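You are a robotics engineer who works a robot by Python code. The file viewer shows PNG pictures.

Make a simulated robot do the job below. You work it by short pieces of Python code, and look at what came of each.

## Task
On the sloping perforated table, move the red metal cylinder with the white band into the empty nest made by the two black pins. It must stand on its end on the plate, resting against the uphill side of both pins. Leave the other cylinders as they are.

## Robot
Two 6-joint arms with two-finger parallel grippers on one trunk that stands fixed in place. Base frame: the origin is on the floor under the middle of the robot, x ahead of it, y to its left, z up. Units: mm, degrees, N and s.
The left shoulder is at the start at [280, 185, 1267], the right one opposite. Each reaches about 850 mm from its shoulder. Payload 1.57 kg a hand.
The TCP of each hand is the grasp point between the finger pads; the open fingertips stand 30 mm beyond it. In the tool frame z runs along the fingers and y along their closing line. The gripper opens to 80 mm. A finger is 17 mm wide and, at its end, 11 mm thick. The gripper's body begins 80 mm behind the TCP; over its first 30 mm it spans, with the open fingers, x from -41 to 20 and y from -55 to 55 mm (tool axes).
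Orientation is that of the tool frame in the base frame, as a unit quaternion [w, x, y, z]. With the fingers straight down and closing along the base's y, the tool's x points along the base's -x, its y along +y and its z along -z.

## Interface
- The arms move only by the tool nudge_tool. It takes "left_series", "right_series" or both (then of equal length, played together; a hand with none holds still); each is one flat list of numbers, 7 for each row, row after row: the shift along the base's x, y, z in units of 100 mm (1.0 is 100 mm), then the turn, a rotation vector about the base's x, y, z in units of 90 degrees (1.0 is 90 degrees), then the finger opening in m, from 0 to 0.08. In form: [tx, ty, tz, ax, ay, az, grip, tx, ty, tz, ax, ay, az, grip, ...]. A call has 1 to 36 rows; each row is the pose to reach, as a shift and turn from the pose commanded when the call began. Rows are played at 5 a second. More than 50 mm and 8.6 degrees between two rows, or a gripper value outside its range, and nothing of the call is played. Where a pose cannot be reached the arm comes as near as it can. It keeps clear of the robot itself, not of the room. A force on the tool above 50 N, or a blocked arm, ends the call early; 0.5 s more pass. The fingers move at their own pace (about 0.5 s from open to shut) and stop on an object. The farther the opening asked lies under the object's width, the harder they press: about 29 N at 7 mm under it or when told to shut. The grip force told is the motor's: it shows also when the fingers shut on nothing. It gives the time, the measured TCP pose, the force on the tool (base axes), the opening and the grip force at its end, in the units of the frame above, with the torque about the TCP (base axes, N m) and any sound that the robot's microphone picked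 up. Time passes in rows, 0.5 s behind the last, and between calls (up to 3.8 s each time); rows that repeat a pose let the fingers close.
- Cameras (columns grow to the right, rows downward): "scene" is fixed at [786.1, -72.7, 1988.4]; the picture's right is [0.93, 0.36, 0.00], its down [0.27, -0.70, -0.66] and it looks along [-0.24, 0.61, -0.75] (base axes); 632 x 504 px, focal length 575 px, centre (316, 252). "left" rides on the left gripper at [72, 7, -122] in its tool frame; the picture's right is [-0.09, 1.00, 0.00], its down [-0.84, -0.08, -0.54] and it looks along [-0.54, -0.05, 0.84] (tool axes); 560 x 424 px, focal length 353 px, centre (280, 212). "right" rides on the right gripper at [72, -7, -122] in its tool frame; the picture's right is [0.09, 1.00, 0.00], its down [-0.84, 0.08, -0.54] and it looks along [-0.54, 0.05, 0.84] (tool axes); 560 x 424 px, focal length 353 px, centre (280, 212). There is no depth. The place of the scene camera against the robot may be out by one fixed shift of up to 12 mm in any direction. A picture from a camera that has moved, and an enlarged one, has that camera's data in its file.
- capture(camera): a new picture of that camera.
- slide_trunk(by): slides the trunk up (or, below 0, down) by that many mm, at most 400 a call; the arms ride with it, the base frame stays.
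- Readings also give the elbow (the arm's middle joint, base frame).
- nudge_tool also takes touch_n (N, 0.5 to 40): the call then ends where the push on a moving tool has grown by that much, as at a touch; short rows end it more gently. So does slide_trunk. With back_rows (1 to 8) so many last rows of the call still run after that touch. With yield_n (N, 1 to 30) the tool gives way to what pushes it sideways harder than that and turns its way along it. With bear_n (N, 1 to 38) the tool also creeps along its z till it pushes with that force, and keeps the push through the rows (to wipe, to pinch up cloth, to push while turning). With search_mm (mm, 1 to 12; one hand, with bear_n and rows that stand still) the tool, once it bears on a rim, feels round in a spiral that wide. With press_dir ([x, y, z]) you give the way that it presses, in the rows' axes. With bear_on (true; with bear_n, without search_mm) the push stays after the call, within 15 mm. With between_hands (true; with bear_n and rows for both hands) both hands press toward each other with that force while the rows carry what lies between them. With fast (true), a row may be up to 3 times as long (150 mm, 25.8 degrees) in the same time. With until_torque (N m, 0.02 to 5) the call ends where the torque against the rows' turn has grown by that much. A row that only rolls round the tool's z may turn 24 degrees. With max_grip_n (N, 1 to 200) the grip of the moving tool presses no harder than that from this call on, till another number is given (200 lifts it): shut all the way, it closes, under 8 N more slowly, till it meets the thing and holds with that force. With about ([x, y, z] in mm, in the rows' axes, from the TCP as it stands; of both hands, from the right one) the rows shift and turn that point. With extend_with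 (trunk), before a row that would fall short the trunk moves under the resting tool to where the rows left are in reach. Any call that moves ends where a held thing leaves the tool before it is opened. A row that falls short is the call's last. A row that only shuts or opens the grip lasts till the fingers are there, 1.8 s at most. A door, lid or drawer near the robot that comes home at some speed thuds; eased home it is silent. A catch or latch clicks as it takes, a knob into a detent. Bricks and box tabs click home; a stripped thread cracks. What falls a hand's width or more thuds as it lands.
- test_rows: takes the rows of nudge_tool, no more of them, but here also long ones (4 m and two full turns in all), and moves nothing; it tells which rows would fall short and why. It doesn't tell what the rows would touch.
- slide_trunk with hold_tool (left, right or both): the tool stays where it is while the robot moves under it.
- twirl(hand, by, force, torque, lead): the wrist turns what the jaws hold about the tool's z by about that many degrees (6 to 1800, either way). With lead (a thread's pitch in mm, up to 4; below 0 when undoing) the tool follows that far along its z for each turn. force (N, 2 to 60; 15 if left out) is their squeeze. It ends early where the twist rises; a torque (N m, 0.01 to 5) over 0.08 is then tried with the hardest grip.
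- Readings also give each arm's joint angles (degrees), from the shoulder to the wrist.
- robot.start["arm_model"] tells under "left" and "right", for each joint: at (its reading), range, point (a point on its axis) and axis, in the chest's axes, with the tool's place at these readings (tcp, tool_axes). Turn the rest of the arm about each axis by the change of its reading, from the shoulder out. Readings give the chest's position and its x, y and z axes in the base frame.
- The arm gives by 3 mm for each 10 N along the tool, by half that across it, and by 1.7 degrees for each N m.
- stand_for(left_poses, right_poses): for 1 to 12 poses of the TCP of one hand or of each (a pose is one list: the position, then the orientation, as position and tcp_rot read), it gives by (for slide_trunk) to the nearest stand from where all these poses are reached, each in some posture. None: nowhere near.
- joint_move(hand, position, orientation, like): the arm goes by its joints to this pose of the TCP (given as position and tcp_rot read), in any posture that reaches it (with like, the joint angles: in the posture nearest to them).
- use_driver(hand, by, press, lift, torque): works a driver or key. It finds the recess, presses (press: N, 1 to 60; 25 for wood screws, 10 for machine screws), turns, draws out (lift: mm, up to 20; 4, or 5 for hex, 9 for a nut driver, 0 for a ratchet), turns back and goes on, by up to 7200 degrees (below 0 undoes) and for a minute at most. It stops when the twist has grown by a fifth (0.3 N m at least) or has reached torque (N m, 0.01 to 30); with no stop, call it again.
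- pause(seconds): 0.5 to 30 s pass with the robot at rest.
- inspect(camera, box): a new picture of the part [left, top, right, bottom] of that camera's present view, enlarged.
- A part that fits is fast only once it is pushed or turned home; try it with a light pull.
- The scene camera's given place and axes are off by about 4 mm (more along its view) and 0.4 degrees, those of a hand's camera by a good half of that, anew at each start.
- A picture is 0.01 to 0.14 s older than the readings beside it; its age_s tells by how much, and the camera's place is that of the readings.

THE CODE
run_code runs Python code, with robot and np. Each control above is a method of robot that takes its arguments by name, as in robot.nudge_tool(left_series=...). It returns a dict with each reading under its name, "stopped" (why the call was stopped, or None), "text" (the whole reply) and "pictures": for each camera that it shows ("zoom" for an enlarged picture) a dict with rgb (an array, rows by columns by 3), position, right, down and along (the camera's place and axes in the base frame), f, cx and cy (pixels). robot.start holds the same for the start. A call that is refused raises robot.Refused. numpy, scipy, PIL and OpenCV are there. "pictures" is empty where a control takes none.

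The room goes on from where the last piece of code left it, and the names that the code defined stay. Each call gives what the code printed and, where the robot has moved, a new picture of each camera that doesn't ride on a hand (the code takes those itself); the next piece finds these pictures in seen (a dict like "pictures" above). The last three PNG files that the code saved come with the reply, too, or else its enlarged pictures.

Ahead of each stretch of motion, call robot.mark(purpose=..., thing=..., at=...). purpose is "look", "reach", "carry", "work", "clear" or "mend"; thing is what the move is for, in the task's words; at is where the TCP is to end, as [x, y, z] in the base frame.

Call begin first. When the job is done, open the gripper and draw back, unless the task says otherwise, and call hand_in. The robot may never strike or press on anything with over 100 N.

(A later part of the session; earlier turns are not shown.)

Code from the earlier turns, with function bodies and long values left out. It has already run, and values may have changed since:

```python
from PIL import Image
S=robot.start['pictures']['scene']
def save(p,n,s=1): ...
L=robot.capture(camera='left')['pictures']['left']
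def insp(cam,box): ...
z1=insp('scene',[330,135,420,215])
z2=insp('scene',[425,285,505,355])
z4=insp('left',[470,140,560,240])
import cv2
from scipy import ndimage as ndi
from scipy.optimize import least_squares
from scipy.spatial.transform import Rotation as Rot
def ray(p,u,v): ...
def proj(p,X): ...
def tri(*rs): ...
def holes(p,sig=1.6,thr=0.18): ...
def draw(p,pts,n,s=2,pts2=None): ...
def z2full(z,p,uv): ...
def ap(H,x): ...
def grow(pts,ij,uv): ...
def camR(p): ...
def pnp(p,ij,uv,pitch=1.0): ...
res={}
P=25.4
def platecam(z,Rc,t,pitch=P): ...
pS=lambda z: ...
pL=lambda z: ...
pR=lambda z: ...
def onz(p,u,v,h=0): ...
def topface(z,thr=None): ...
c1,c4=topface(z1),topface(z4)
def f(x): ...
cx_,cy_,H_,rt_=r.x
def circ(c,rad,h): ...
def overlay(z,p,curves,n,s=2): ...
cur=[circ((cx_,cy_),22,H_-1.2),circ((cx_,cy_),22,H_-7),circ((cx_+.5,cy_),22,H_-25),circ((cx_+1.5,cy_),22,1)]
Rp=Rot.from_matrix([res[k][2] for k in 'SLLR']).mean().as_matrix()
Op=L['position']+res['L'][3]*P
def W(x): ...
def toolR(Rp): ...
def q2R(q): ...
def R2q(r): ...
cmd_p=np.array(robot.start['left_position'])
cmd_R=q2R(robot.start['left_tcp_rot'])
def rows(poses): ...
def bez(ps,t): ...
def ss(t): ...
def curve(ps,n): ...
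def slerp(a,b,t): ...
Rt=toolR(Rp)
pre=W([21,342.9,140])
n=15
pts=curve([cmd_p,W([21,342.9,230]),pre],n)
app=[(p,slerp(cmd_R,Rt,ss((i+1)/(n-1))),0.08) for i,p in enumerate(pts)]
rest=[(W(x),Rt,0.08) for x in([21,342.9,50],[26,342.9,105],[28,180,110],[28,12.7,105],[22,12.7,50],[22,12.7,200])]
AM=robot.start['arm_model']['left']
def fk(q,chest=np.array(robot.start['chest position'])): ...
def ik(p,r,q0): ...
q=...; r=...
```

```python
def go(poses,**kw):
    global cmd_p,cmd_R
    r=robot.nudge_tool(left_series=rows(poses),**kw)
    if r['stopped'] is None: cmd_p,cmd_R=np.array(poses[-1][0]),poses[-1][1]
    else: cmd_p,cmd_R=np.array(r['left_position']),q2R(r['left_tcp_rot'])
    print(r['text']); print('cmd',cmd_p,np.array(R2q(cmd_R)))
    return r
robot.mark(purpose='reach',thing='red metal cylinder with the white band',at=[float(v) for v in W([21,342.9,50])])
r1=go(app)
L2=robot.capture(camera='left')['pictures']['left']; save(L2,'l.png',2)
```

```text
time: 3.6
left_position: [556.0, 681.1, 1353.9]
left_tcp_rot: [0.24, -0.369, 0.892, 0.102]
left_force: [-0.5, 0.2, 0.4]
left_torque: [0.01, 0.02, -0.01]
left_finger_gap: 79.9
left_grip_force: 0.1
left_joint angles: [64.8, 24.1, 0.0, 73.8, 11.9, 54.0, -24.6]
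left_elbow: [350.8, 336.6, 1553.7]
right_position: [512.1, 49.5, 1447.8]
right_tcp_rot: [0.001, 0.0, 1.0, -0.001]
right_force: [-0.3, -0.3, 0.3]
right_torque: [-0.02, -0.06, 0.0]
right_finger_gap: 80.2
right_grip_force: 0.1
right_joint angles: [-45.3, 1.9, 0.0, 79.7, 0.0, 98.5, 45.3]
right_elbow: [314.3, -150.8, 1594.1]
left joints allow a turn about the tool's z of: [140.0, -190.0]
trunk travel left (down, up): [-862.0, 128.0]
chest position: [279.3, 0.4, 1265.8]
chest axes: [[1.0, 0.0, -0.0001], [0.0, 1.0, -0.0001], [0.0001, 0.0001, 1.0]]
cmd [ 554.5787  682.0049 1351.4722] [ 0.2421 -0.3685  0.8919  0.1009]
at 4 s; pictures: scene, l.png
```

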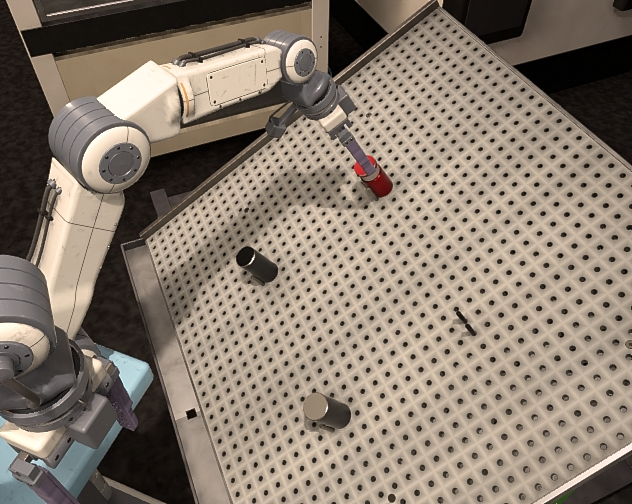

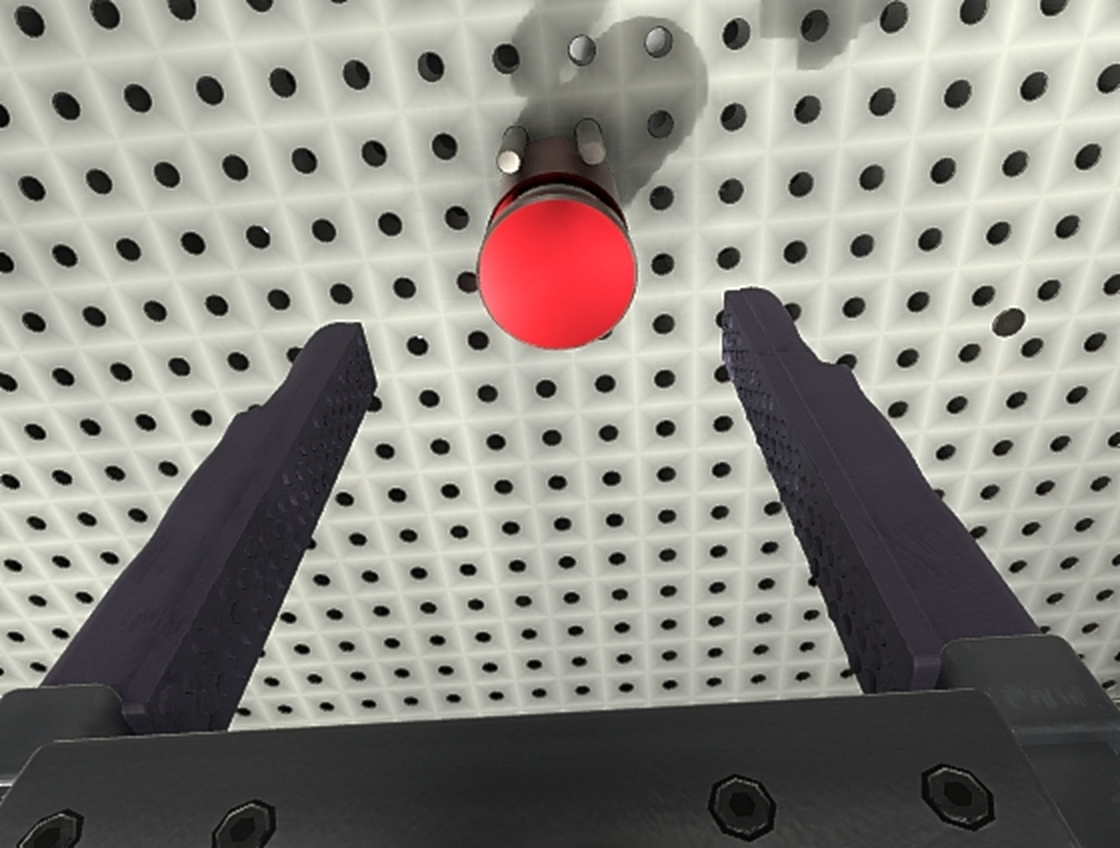

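```python
def holes2(p):
    g=p['rgb'].astype(float).mean(2)
    bg=cv2.medianBlur(g.astype(np.uint8),41).astype(float)
    d=(bg-g)/np.maximum(bg,30)
    m=ndi.binary_fill_holes((d>0.35)&(bg>90))
    lab,n=ndi.label(m);out=[]
    for i,s in enumerate(ndi.find_objects(lab)):
        mm=lab[s]==i+1;a=mm.sum();h,w=mm.shape
        if a<10 or a>700 or max(h,w)>2*min(h,w)+1 or a<0.6*h*w: continue
        if s[0].start==0 or s[1].start==0 or s[1].stop==g.shape[1]: continue
        yy,xx=np.mgrid[s]; out.append((xx[mm].mean()+.5,yy[mm].mean()+.5))
    return np.array(out)
def locate(p):
    pts=holes2(p)
    q=dict(p);q['position']=Rp.T@(p['position']-Op)
    for k in('right','down','along'): q[k]=Rp.T@p[k]
    g=np.array([onz(q,u,v)[:2]/P for u,v in pts]);r=np.round(g)
    ok=np.abs(g-r).max(1)<0.35
    H,inl=cv2.findHomography(r[ok],pts[ok],cv2.RANSAC,0.7);inl=inl.ravel()>0
    Rc,t,e=pnp(p,r[ok][inl],pts[ok][inl])
    print('n',inl.sum(),len(pts),'err',e,'offset',(g-r)[ok][inl].mean(0)*P)
    return Rc,t
Rc2,t2=locate(L2)
Rw2=camR(L2)@Rc2; print(Rw2.T); print(Rp.T)
print(L2['position'])
cam2=-Rc2.T@t2*P; cam1=-res['L'][0].T@res['L'][1]*P
print('cam plate',cam2,'baseline',np.linalg.norm(cam2-cam1),np.linalg.norm(L2['position']-L['position']))
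rr=robot.capture(camera='left'); print(rr['text'])
tcp=np.array(r1['left_position'])
print('tcp in plate',cam2+Rw2.T@(tcp-L2['position']), Rp.T@(tcp-Op))
Rtool=q2R(r1['left_tcp_rot']).as_matrix()
print('cam in tool',Rtool.T@(L2['position']-tcp), q2R(robot.start['left_tcp_rot']).as_matrix().T@(L['position']-robot.start['left_position']))
print('tool axes in plate',(Rw2.T@Rtool).T)
c=topface(L2); p2=platecam(L2,Rc2,t2)
def f(x):
    o=[]
    for p,cc in((pS(z1),c1),(pL(z4),c4),(p2,c)):
        X=np.array([onz(p,u,v,x[2]) for u,v in cc[::3]])
        o+=list(np.hypot(X[:,0]-x[0],X[:,1]-x[1])-x[3])
    return o
r=least_squares(f,[20,343,83,20],loss='soft_l1',f_scale=.3);print(r.x,np.std(r.fun))
tips=np.array([[sx*8.5,sy*40,z] for sx in(-1,1) for sy in(-1,1) for z in (30,15,0,-15,-30,-45)])
overlay(L2,L2,[tcp+tips@Rtool.T],'a.png')
```

```text
n 188 193 err 0.12538570716655018 offset [-2.3526  0.2951]
[[ 0.6103  0.6102  0.5052]
 [-0.7068  0.7074 -0.0006]
 [-0.3578 -0.3567  0.863 ]]
[[ 0.6112  0.6084  0.5062]
 [-0.7062  0.708   0.0016]
 [-0.3575 -0.3585  0.8624]]
[ 463.9  600.9 1421.8]
cam plate [-47.6871 349.3967 264.1081] baseline 315.5133040437086 316.822805366028
taken
tcp in plate [ 23.1561 341.081  143.9543] [ 22.5471 341.2594 141.91  ]
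cam in tool [  71.0911    8.7917 -119.9734] [  71.2539    7.5461 -123.1279]
tool axes in plate [[-1.      0.002   0.0019]
 [ 0.002   1.      0.0051]
 [-0.0019  0.0052 -1.    ]]
[ 20.0124 342.9057  85.6566  20.3512] 0.16888754533517583
at 4 s; pictures: a.png
```

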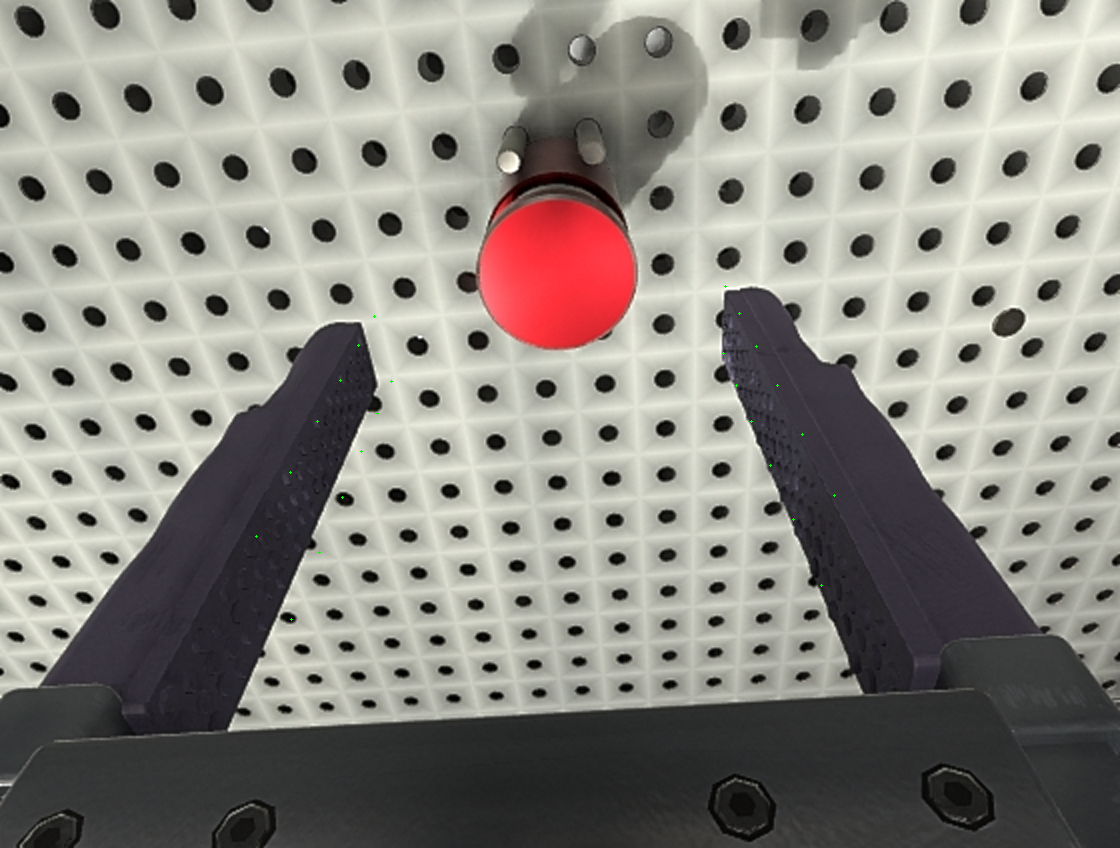

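```python
z7=insp('scene',[320,110,410,200]); save(z7,'a.png',2)
z8=insp('left',[140,130,220,220]); save(z8,'b.png')
z9=insp('left',[340,120,420,210]); save(z9,'c.png')
```

```text
at 4 s; pictures: a.png, b.png, c.png
```

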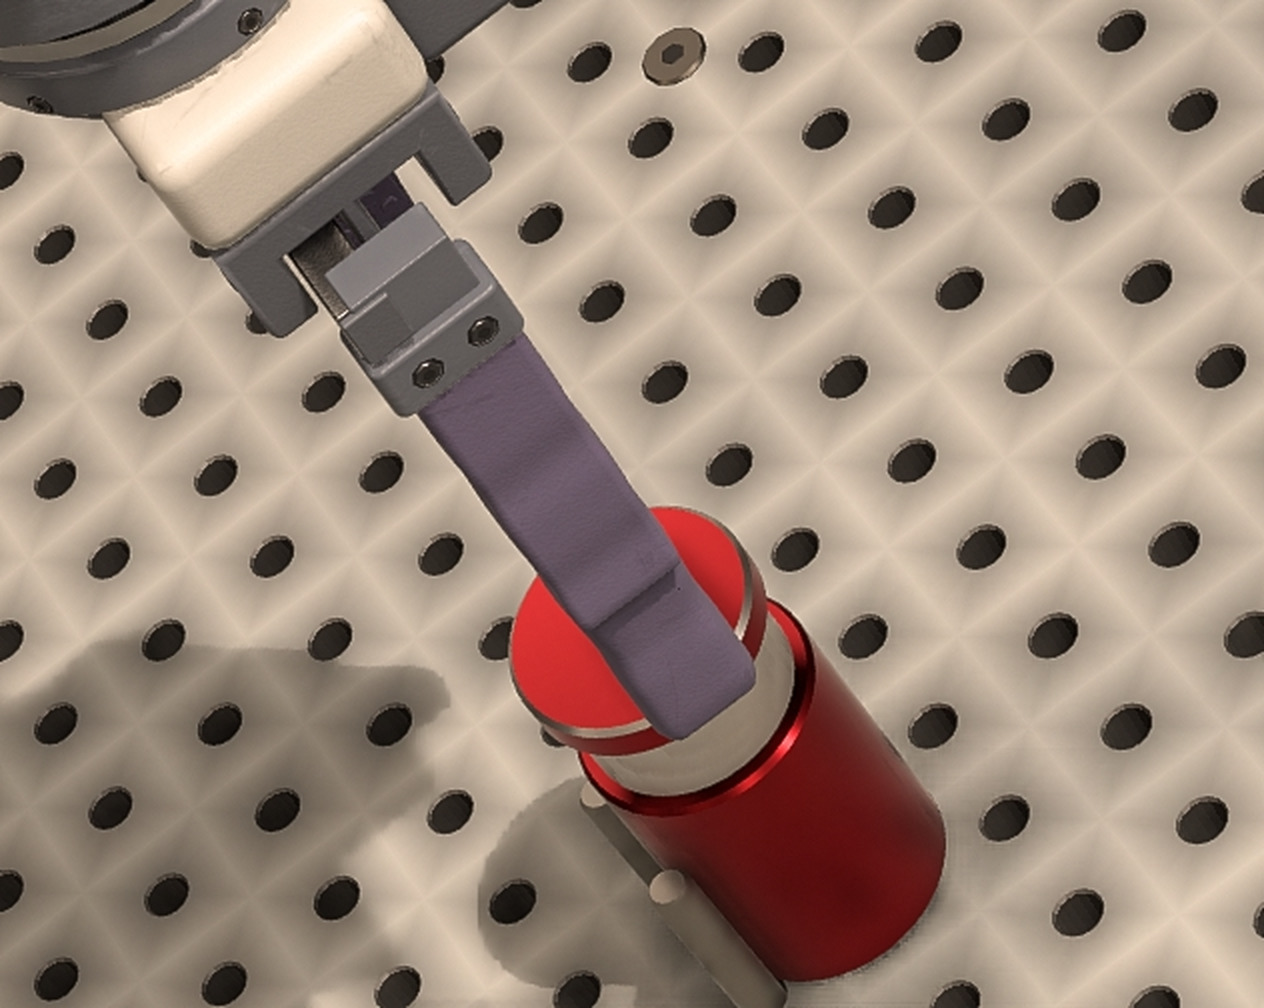

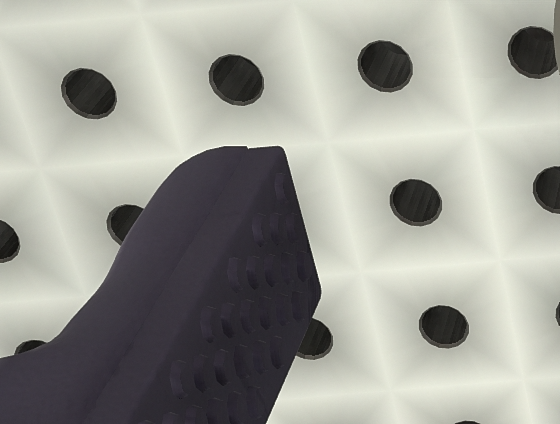

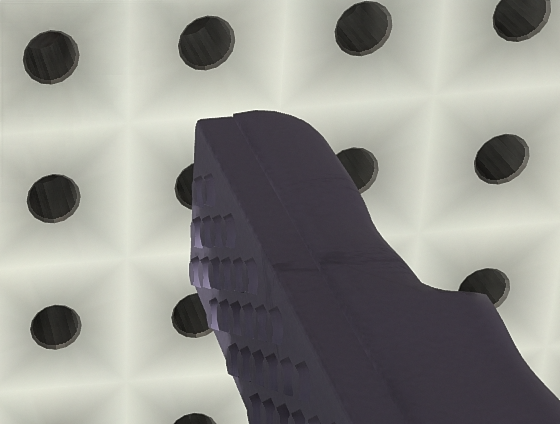

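```python
p8=platecam(z8,Rc2,t2);p9=platecam(z9,Rc2,t2)
for h in(110,112,114):
    a=[onz(p8,284,146,h),onz(p8,322,295,h),onz(p9,197,119,h),onz(p9,191,262,h)]
    print(h,np.array(a),np.mean(a,0))
    print(onz(pS(z7),717/2,713/2,h+1))
print(tri(ray(pS(z7),675/2,740/2),ray(p8,215,146)))
print(z8['position'],L2['position'])
```

```text
110 [[ 17.1409 296.677  110.    ]
 [ 34.3489 296.4896 110.    ]
 [ 17.4469 382.0016 110.    ]
 [ 33.1136 381.8596 110.    ]] [ 25.5126 339.257  110.    ]
[ 22.3886 294.0403 111.    ]
112 [[ 16.2996 297.3612 112.    ]
 [ 33.2843 297.1762 112.    ]
 [ 16.6016 381.5785 112.    ]
 [ 32.065  381.4383 112.    ]] [ 24.5626 339.3886 112.    ]
[ 22.3827 292.3579 113.    ]
114 [[ 15.4583 298.0454 114.    ]
 [ 32.2196 297.8628 114.    ]
 [ 15.7563 381.1553 114.    ]
 [ 31.0163 381.017  114.    ]] [ 23.6126 339.5201 114.    ]
[ 22.3767 290.6756 115.    ]
(array([ 14.6952, 291.631 , 114.6744]), [np.float64(0.2), np.float64(0.2)])
[ 463.9  600.9 1421.8] [ 463.9  600.9 1421.8]
at 4 s; pictures: none, as the robot has not moved
```

```python
g0=W([19.3,345.3,48])
n=6
pts=curve([cmd_p,g0],n)
r2=go([(p,Rt,0.08) for p in pts])
L3=robot.capture(camera='left')['pictures']['left']; save(L3,'l.png',2)
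def state(Lx,r):
    Rc,t=locate(Lx)
    cam=-Rc.T@t*P
    # fingertip centre and TCP carried along in the camera's frame
    tip=cam+Rc.T@(Rc2@(np.array([22.9,339.6,114.5])-cam2))
    Rw=camR(Lx)@Rc
    print('tip centre in plate',tip,'reading in plate',Rp.T@(np.array(r['left_position'])-Op),'cmd',Rp.T@(cmd_p-Op))
    print('tool z in plate',Rw.T@q2R(r['left_tcp_rot']).as_matrix()[:,2], 'origin',Lx['position']-Rw@cam)
    return Rc,t
Rc3,t3=state(L3,r2)
z=insp('scene',[330,135,420,215]); save(z,'a.png')
```

```text
time: 5.4
left_position: [585.8, 715.6, 1273.7]
left_tcp_rot: [0.242, -0.369, 0.892, 0.1]
left_force: [0.2, 0.2, 0.2]
left_torque: [-0.01, 0.04, -0.02]
left_finger_gap: 79.9
left_grip_force: 0.1
left_joint angles: [63.5, 34.2, 0.0, 72.8, 13.3, 44.7, -25.8]
left_elbow: [374.8, 376.5, 1518.1]
right_position: [512.1, 49.5, 1447.8]
right_tcp_rot: [0.001, 0.0, 1.0, -0.001]
right_force: [0.6, 0.4, -0.3]
right_torque: [0.03, 0.0, -0.03]
right_finger_gap: 80.2
right_grip_force: 0.0
right_joint angles: [-45.3, 1.9, 0.0, 79.7, 0.0, 98.5, 45.3]
right_elbow: [314.3, -150.8, 1594.1]
left joints allow a turn about the tool's z of: [140.0, -190.0]
trunk travel left (down, up): [-862.0, 128.0]
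chest position: [279.3, 0.4, 1265.8]
chest axes: [[1.0, 0.0, -0.0001], [0.0, 1.0, -0.0001], [0.0001, 0.0001, 1.0]]
cmd [ 584.7338  715.6478 1271.2757] [ 0.2421 -0.3685  0.8919  0.1009]
n 65 71 err 0.1523784497826051 offset [-1.6794 -0.7008]
tip centre in plate [ 21.346  342.8119  23.2059] reading in plate [ 21.1498 344.5171  49.7267] cmd [ 19.3 345.3  48. ]
tool z in plate [-0.0026  0.003  -1.    ] origin [ 834.5936  476.2215 1219.405 ]
at 5 s; pictures: scene, l.png, a.png
```

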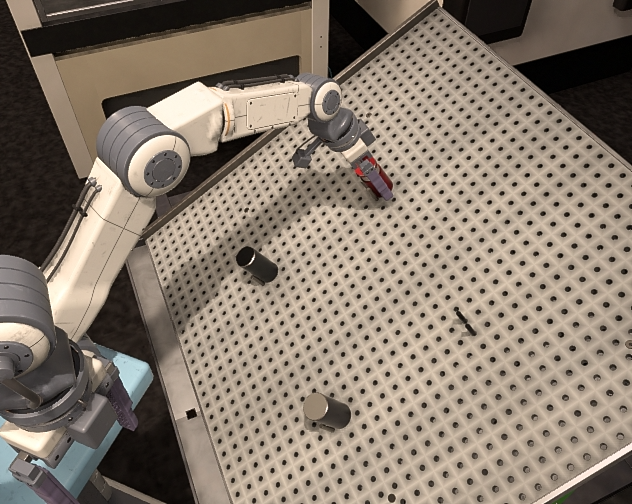

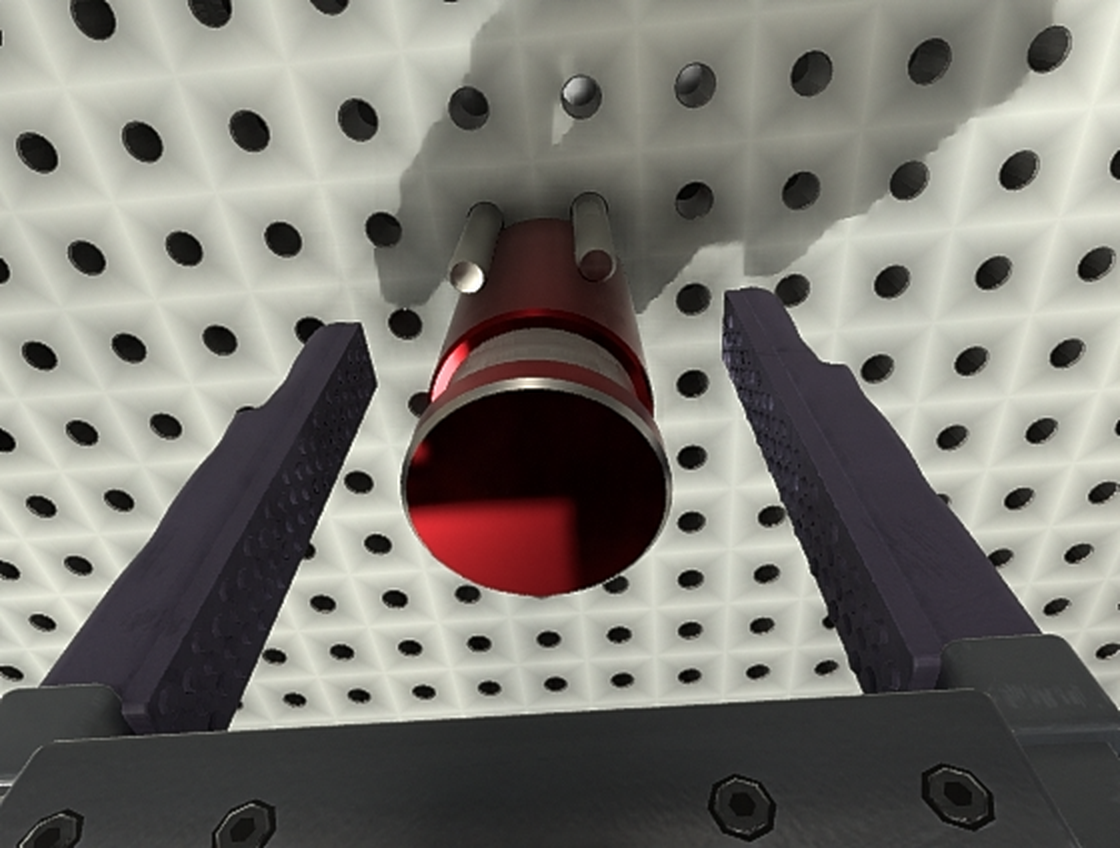

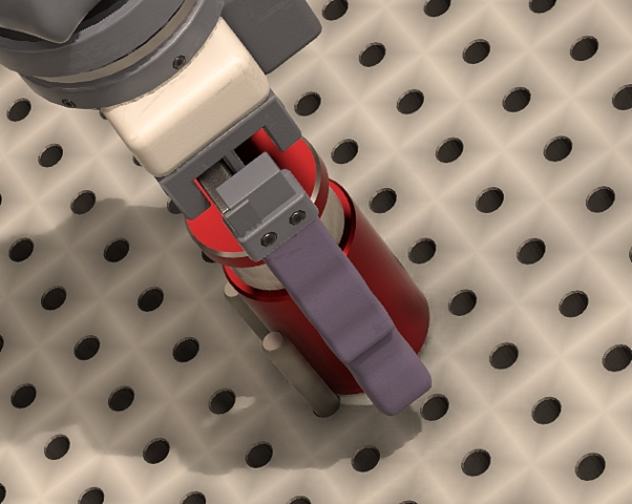

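```python
r3=go([(cmd_p,cmd_R,0.0)])
L4=robot.capture(camera='left')['pictures']['left']; save(L4,'l.png',2)
Rc4,t4=state(L4,r3)
z=insp('scene',[330,135,420,215]); save(z,'a.png')
```

```text
time: 6.5
left_position: [585.5, 715.7, 1273.2]
left_tcp_rot: [0.244, -0.368, 0.892, 0.1]
left_force: [0.6, 0.8, 0.2]
left_mean force: [0.65, 0.22, 0.01]
left_torque: [0.05, -0.08, -0.02]
left_finger_gap: 42.6
left_grip_force: 28.5
left_joint angles: [63.6, 34.1, 0.0, 73.1, 13.6, 44.3, -26.1]
left_elbow: [374.7, 375.5, 1519.5]
right_position: [512.2, 49.5, 1447.7]
right_tcp_rot: [0.001, 0.0, 1.0, -0.001]
right_force: [-0.5, -0.2, 0.7]
right_mean force: [0.0, 0.08, 0.03]
right_torque: [-0.03, -0.02, 0.01]
right_finger_gap: 80.2
right_grip_force: 0.0
right_joint angles: [-45.3, 1.9, 0.0, 79.7, 0.0, 98.5, 45.3]
right_elbow: [314.3, -150.8, 1594.1]
left joints allow a turn about the tool's z of: [140.0, -190.0]
trunk travel left (down, up): [-862.0, 128.0]
chest position: [279.4, 0.4, 1265.8]
chest axes: [[1.0, 0.0, -0.0001], [0.0, 1.0, -0.0001], [0.0001, 0.0001, 1.0]]
cmd [ 584.7338  715.6478 1271.2757] [ 0.2421 -0.3685  0.8919  0.1009]
n 74 85 err 0.15901218014704716 offset [-1.357  -1.3757]
tip centre in plate [ 21.1137 343.0739  22.8457] reading in plate [ 20.7742 344.7989  49.3669] cmd [ 19.3 345.3  48. ]
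tool z in plate [ 0.0031  0.0008 -1.    ] origin [ 834.3685  475.4841 1219.3413]
at 7 s; pictures: scene, l.png, a.png
```

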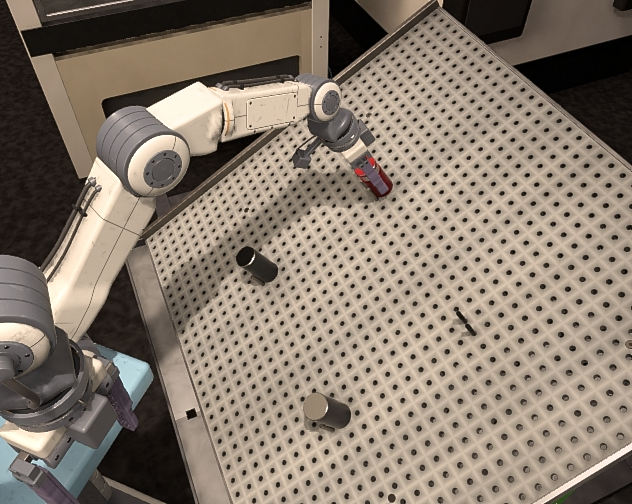

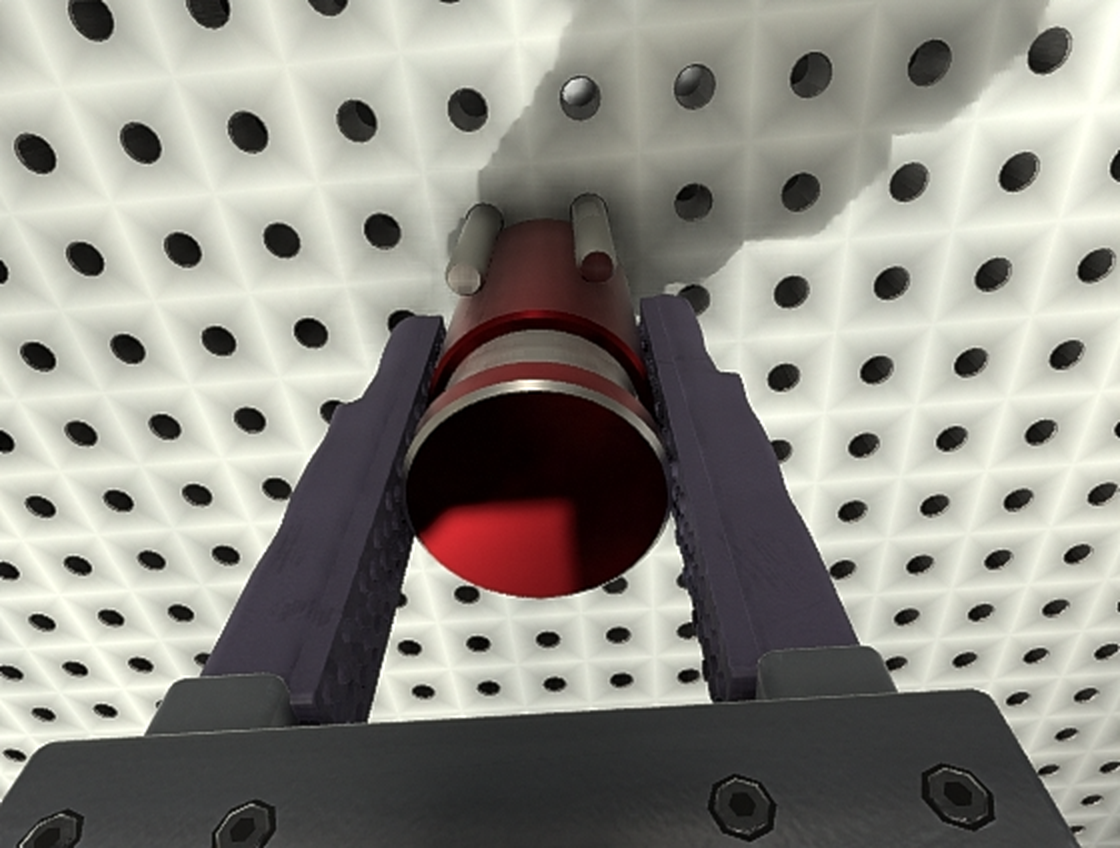

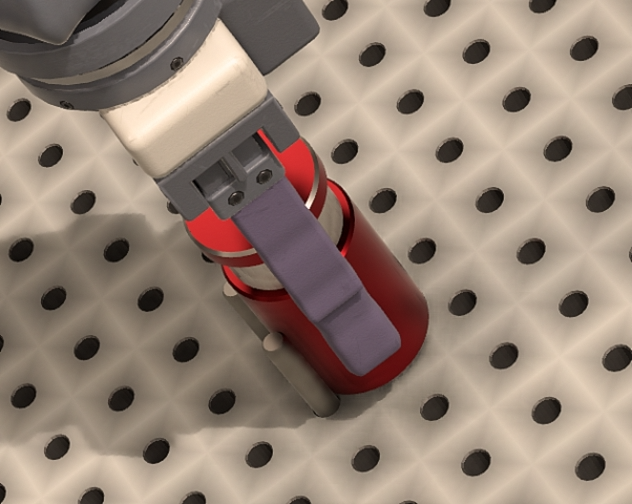

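```python
robot.mark(purpose='carry',thing='red metal cylinder with the white band',at=[float(v) for v in W([21,14.5,49.5])])
pts=curve([cmd_p,cmd_p+[0,0,40]],5)
r4=go([(p,Rt,0.0) for p in pts])
L5=robot.capture(camera='left')['pictures']['left']; save(L5,'l.png',2)
Rc5,t5=state(L5,r4)
z=insp('scene',[325,120,425,210]); save(z,'a.png')
```

```text
time: 7.9
left_position: [586.1, 715.7, 1312.4]
left_tcp_rot: [0.241, -0.369, 0.892, 0.099]
left_force: [-0.4, -0.1, -2.7]
left_torque: [0.0, -0.01, -0.02]
left_finger_gap: 42.6
left_grip_force: 28.7
left_joint angles: [63.5, 33.2, 0.0, 66.9, 11.9, 51.4, -23.7]
left_elbow: [373.6, 371.3, 1523.5]
right_position: [512.2, 49.6, 1447.8]
right_tcp_rot: [0.001, 0.0, 1.0, -0.001]
right_force: [0.0, -0.1, -0.2]
right_torque: [-0.03, -0.02, -0.02]
right_finger_gap: 80.2
right_grip_force: 0.0
right_joint angles: [-45.3, 1.9, 0.0, 79.7, 0.0, 98.5, 45.3]
right_elbow: [314.3, -150.8, 1594.1]
left joints allow a turn about the tool's z of: [150.0, -190.0]
trunk travel left (down, up): [-862.0, 128.0]
chest position: [279.4, 0.5, 1265.8]
chest axes: [[1.0, 0.0, -0.0001], [0.0, 1.0, -0.0002], [0.0001, 0.0002, 1.0]]
cmd [ 584.7338  715.6478 1311.2757] [ 0.2421 -0.3685  0.8919  0.1009]
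n 110 120 err 0.1312225422047285 offset [-0.1624 -0.6295]
tip centre in plate [ 40.4041 342.3412  56.5261] reading in plate [ 40.9857 344.4368  82.958 ] cmd [ 39.5499 345.3629  82.4955]
tool z in plate [-0.0049 -0.0007 -1.    ] origin [ 834.6559  476.6797 1219.1499]
at 8 s; pictures: scene, l.png, a.png
```

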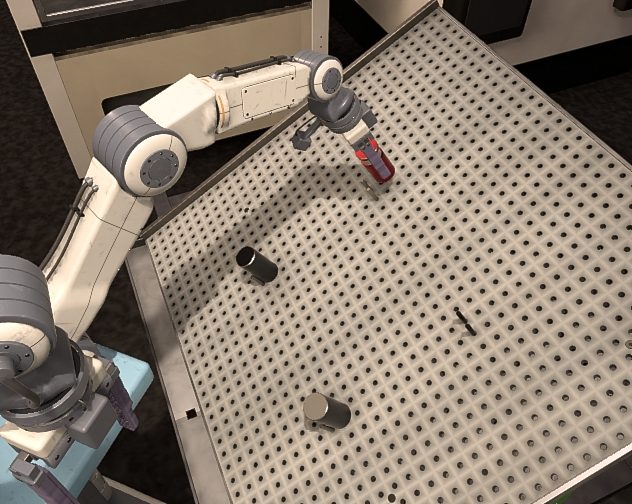

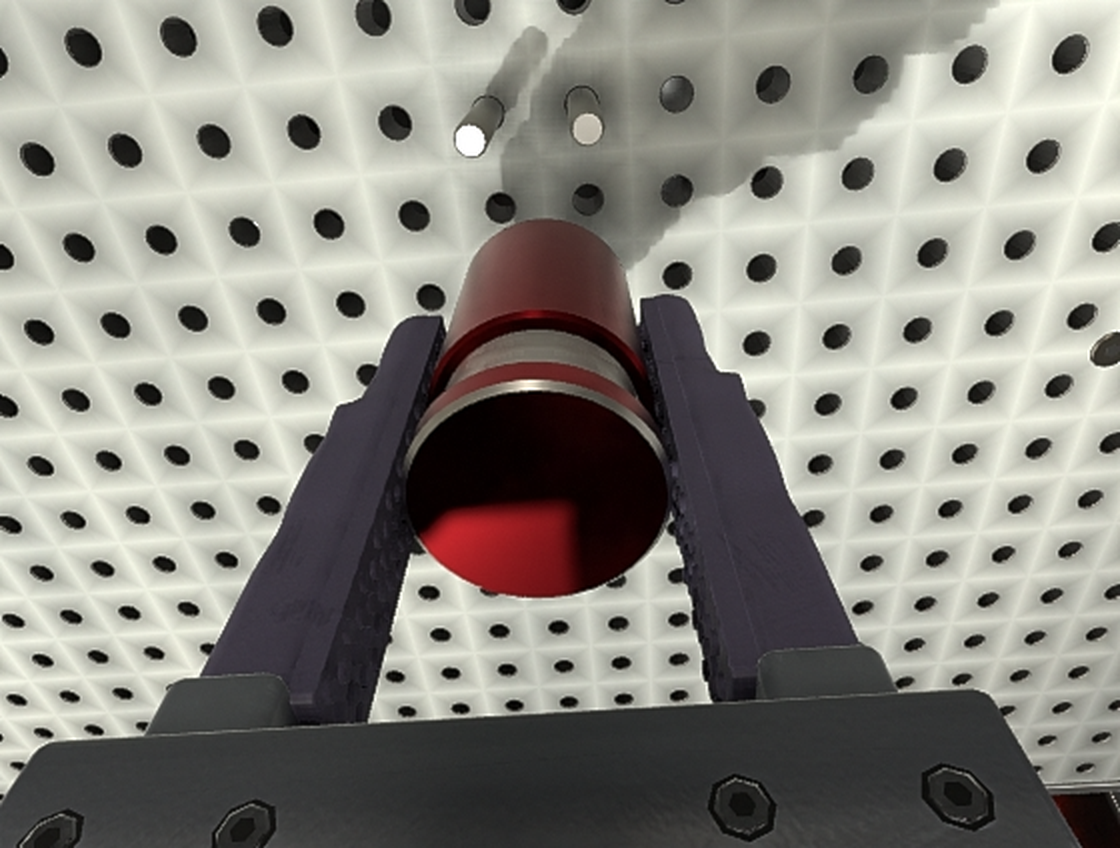

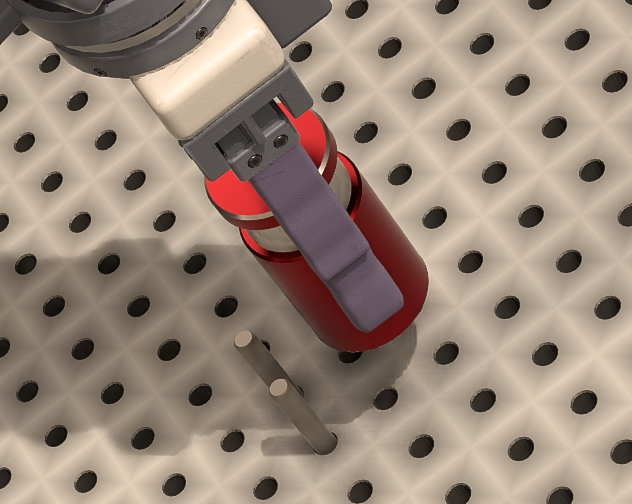

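```python
pts=curve([cmd_p,W([48,310,105]),W([50,15,112]),W([32,15,66])],15)
r5=go([(p,Rt,0.0) for p in pts])
L6=robot.capture(camera='left')['pictures']['left']; save(L6,'l.png',2)
Rc6,t6=state(L6,r5)
# where the camera must be for the same seat as in the old nest
cam4=-Rc4.T@t4*P; cam6=-Rc6.T@t6*P
def carried(Rc,t,X): return -Rc.T@t*P+Rc.T@(Rc4@(np.array(X)-cam4))
print('base',carried(Rc6,t6,[21.8,342.9,0]),'top',carried(Rc6,t6,[19.7,342.9,85.7]))
z=insp('scene',[405,255,515,355]); save(z,'a.png')
```

```text
time: 11.5
left_position: [819.3, 483.3, 1293.6]
left_tcp_rot: [0.242, -0.368, 0.892, 0.1]
left_force: [-0.3, -0.2, -3.5]
left_torque: [0.0, 0.01, 0.02]
left_finger_gap: 42.6
left_grip_force: 28.5
left_joint angles: [25.4, 34.5, 0.0, 68.3, -12.9, 49.0, 25.5]
left_elbow: [472.6, 278.0, 1517.2]
right_position: [512.3, 49.6, 1447.7]
right_tcp_rot: [0.001, 0.0, 1.0, -0.001]
right_force: [-0.4, -0.9, 0.0]
right_torque: [0.0, 0.0, 0.03]
right_finger_gap: 80.2
right_grip_force: 0.0
right_joint angles: [-45.3, 1.9, 0.0, 79.7, 0.0, 98.5, 45.3]
right_elbow: [314.3, -150.8, 1594.1]
left joints allow a turn about the tool's z of: [190.0, -140.0]
trunk travel left (down, up): [-862.0, 128.0]
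chest position: [279.5, 0.4, 1265.7]
chest axes: [[1.0, 0.0, -0.0002], [0.0, 1.0, -0.0001], [0.0002, 0.0001, 1.0]]
cmd [ 819.3081  483.0561 1292.7089] [ 0.2421 -0.3685  0.8919  0.1009]
n 88 99 err 0.1587887874949448 offset [-0.6015 -0.9608]
tip centre in plate [32.1495 12.6232 40.3896] reading in plate [32.5945 15.1798 66.6839] cmd [32. 15. 66.]
tool z in plate [-0.0026 -0.0003 -1.    ] origin [ 835.8434  477.0075 1218.2385]
base [32.7396 12.4625 17.5411] top [ 31.0004  12.4126 103.2492]
at 11 s; pictures: scene, l.png, a.png
```

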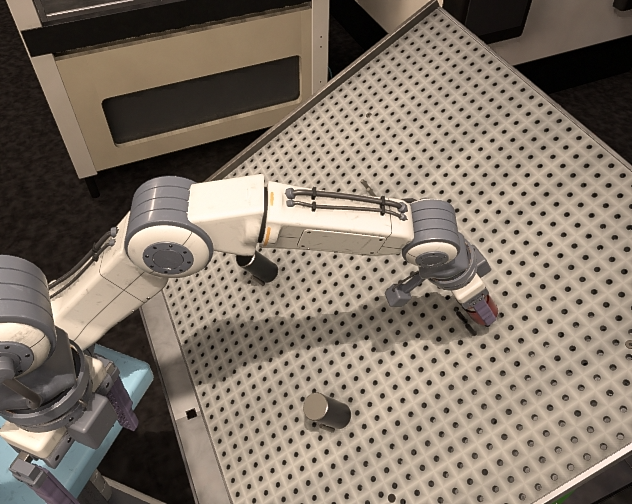

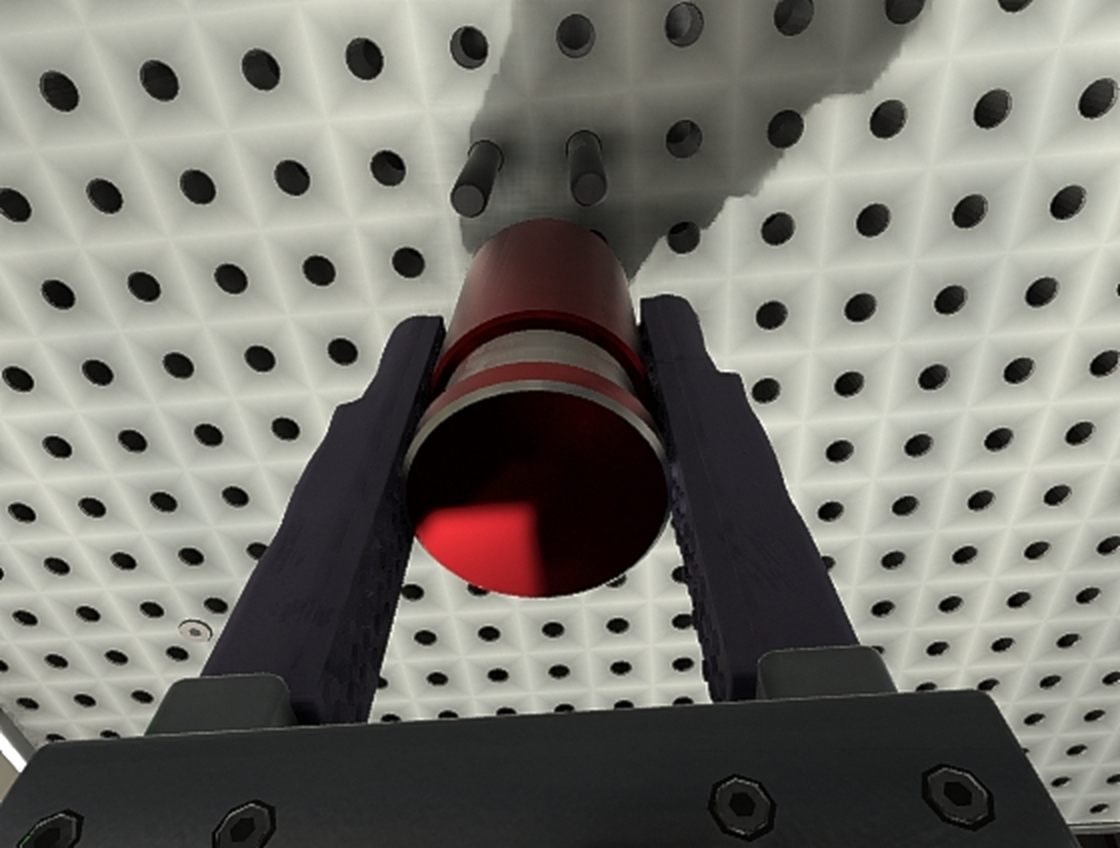

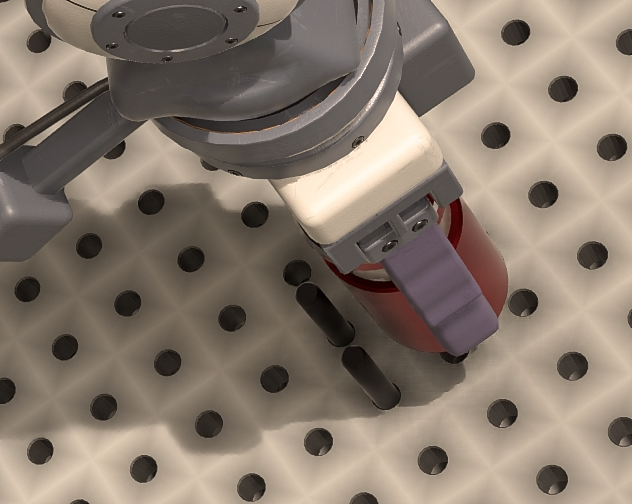

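```python
pts=curve([cmd_p,W([27,15.2,52]),W([20.7,15.2,47.3])],7)
r6=go([(p,Rt,0.0) for p in pts],touch_n=6)
L7=robot.capture(camera='left')['pictures']['left']; save(L7,'l.png',2)
Rc7,t7=state(L7,r6)
print('base',carried(Rc7,t7,[21.8,342.9,0]),'top',carried(Rc7,t7,[19.7,342.9,85.7]))
print('contact force in plate axes',Rp.T@(np.array(r6['left_force'])-[0,0,-3.1]))
z=insp('scene',[415,265,515,355]); save(z,'a.png')
z=insp('left',[205,75,335,175]); save(z,'b.png')
```

```text
time: 13.2
left_position: [819.0, 481.8, 1273.2]
left_tcp_rot: [0.241, -0.368, 0.892, 0.101]
left_force: [-0.4, 0.5, -2.4]
left_torque: [-0.01, 0.01, -0.04]
left_finger_gap: 42.6
left_grip_force: 29.2
left_joint angles: [25.3, 35.0, 0.0, 71.5, -13.8, 45.4, 26.8]
left_elbow: [474.1, 277.6, 1515.5]
right_position: [512.2, 49.6, 1447.8]
right_tcp_rot: [0.001, 0.0, 1.0, -0.001]
right_force: [0.2, 0.7, 1.1]
right_torque: [0.02, 0.03, -0.01]
right_finger_gap: 80.2
right_grip_force: 0.0
right_joint angles: [-45.3, 1.9, 0.0, 79.7, 0.0, 98.5, 45.3]
right_elbow: [314.3, -150.8, 1594.1]
left joints allow a turn about the tool's z of: [200.0, -140.0]
trunk travel left (down, up): [-862.0, 128.0]
chest position: [279.4, 0.4, 1265.8]
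chest axes: [[1.0, 0.0, -0.0001], [0.0, 1.0, -0.0001], [0.0001, 0.0001, 1.0]]
cmd [ 818.9457  483.0256 1270.862 ] [ 0.2421 -0.3685  0.8919  0.1009]
n 73 82 err 0.14772384424440155 offset [-0.7146 -0.6843]
tip centre in plate [21.4859 12.4409 22.8139] reading in plate [21.1711 14.2976 49.7361] cmd [20.7 15.2 47.3]
tool z in plate [-0.0046  0.0011 -1.    ] origin [ 835.2476  476.7311 1218.3588]
base [22.0862 12.2898 -0.0344] top [20.3084 12.2037 85.6729]
contact force in plate axes [0.4141 0.6376 0.5674]
at 13 s; pictures: scene, l.png, a.png, b.png
```

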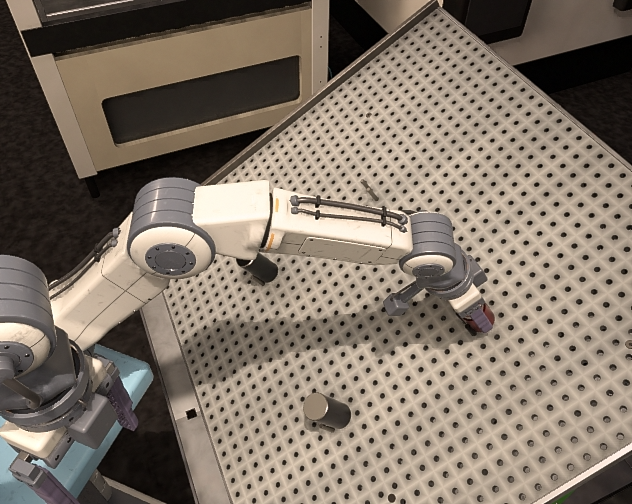

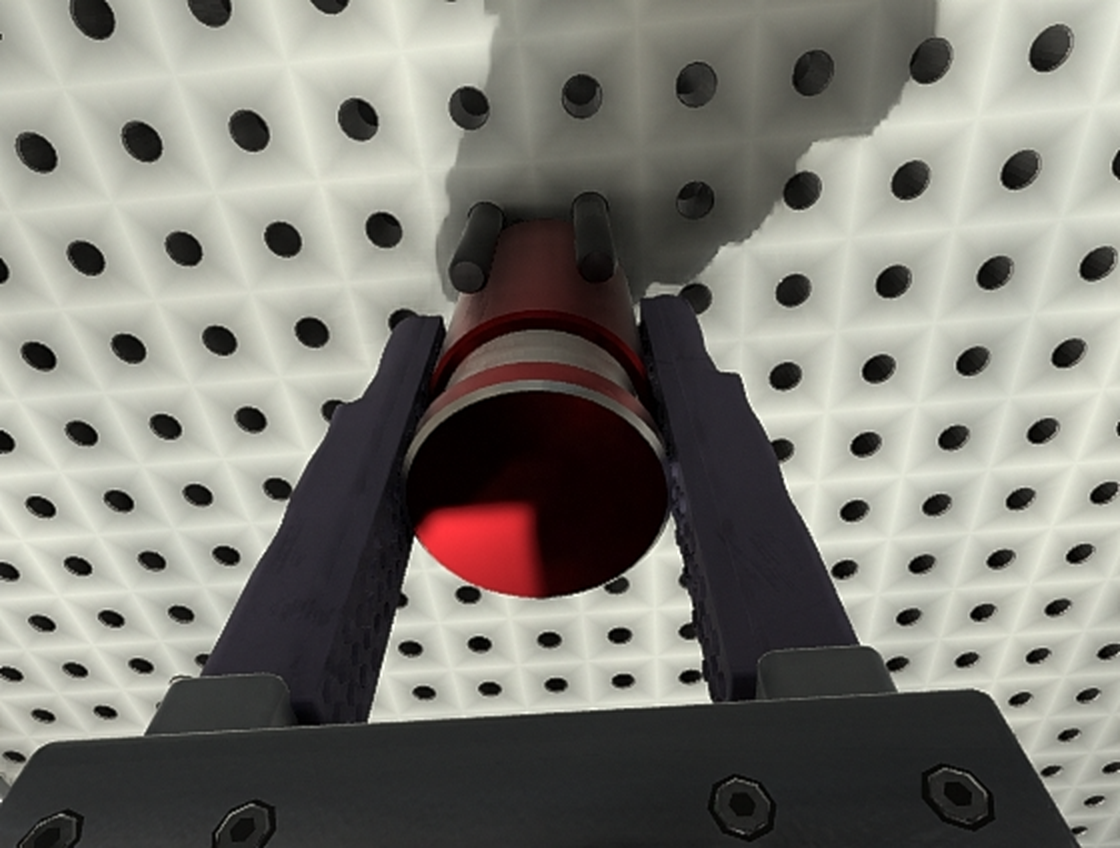

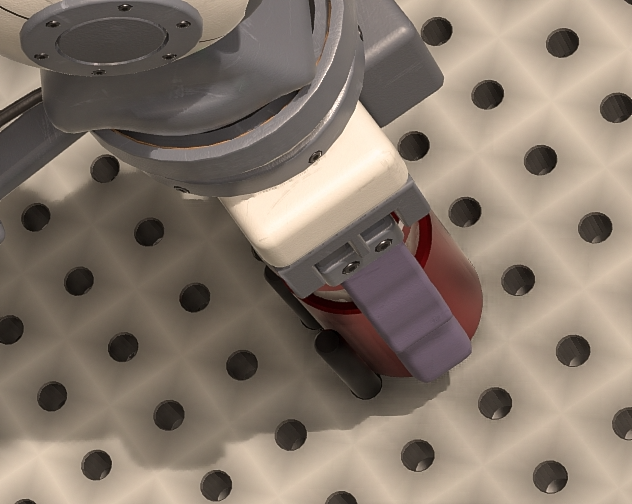

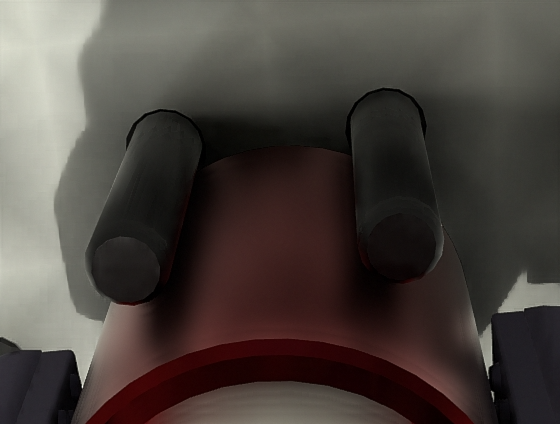

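```python
end=W([20.7,15.2,200])
robot.mark(purpose='clear',thing='red metal cylinder with the white band',at=[float(v) for v in end])
pts=curve([cmd_p,end],8)
r7=go([(cmd_p,Rt,0.052),(cmd_p,Rt,0.068),(cmd_p,Rt,0.08)]+[(p,Rt,0.08) for p in pts])
L8=robot.capture(camera='left')['pictures']['left']; save(L8,'l.png',2)
Rc8,t8=state(L8,r7)
za=insp('scene',[415,265,515,355]); save(za,'a.png')
zb=insp('left',[220,25,340,125]); save(zb,'b.png')
```

```text
time: 16.1
left_position: [765.6, 429.1, 1404.8]
left_tcp_rot: [0.243, -0.367, 0.892, 0.1]
left_force: [-0.1, 0.4, 0.2]
left_torque: [0.01, 0.0, -0.02]
left_finger_gap: 79.8
left_grip_force: 0.1
left_joint angles: [21.9, 19.7, 0.0, 70.6, -13.1, 61.8, 26.3]
left_elbow: [413.8, 238.0, 1563.9]
right_position: [512.1, 49.5, 1447.8]
right_tcp_rot: [0.001, 0.0, 1.0, -0.001]
right_force: [-0.2, 0.1, 0.1]
right_torque: [0.01, 0.0, 0.02]
right_finger_gap: 80.2
right_grip_force: 0.0
right_joint angles: [-45.3, 1.9, 0.0, 79.7, 0.0, 98.5, 45.3]
right_elbow: [314.3, -150.8, 1594.1]
left joints allow a turn about the tool's z of: [190.0, -140.0]
trunk travel left (down, up): [-862.0, 128.0]
chest position: [279.3, 0.3, 1265.8]
chest axes: [[1.0, 0.0, -0.0001], [0.0, 1.0, 0.0], [0.0001, 0.0, 1.0]]
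cmd [ 764.3572  428.2894 1402.5486] [ 0.2421 -0.3685  0.8919  0.1009]
n 238 245 err 0.12366239144591026 offset [-0.9868 -0.8969]
tip centre in plate [ 22.1089  11.8599 174.779 ] reading in plate [ 23.0925  14.8999 201.2068] cmd [ 20.7  15.2 200. ]
tool z in plate [ 0.0007 -0.0018 -1.    ] origin [ 835.4612  477.0178 1217.867 ]
at 16 s; pictures: scene, l.png, a.png, b.png
```

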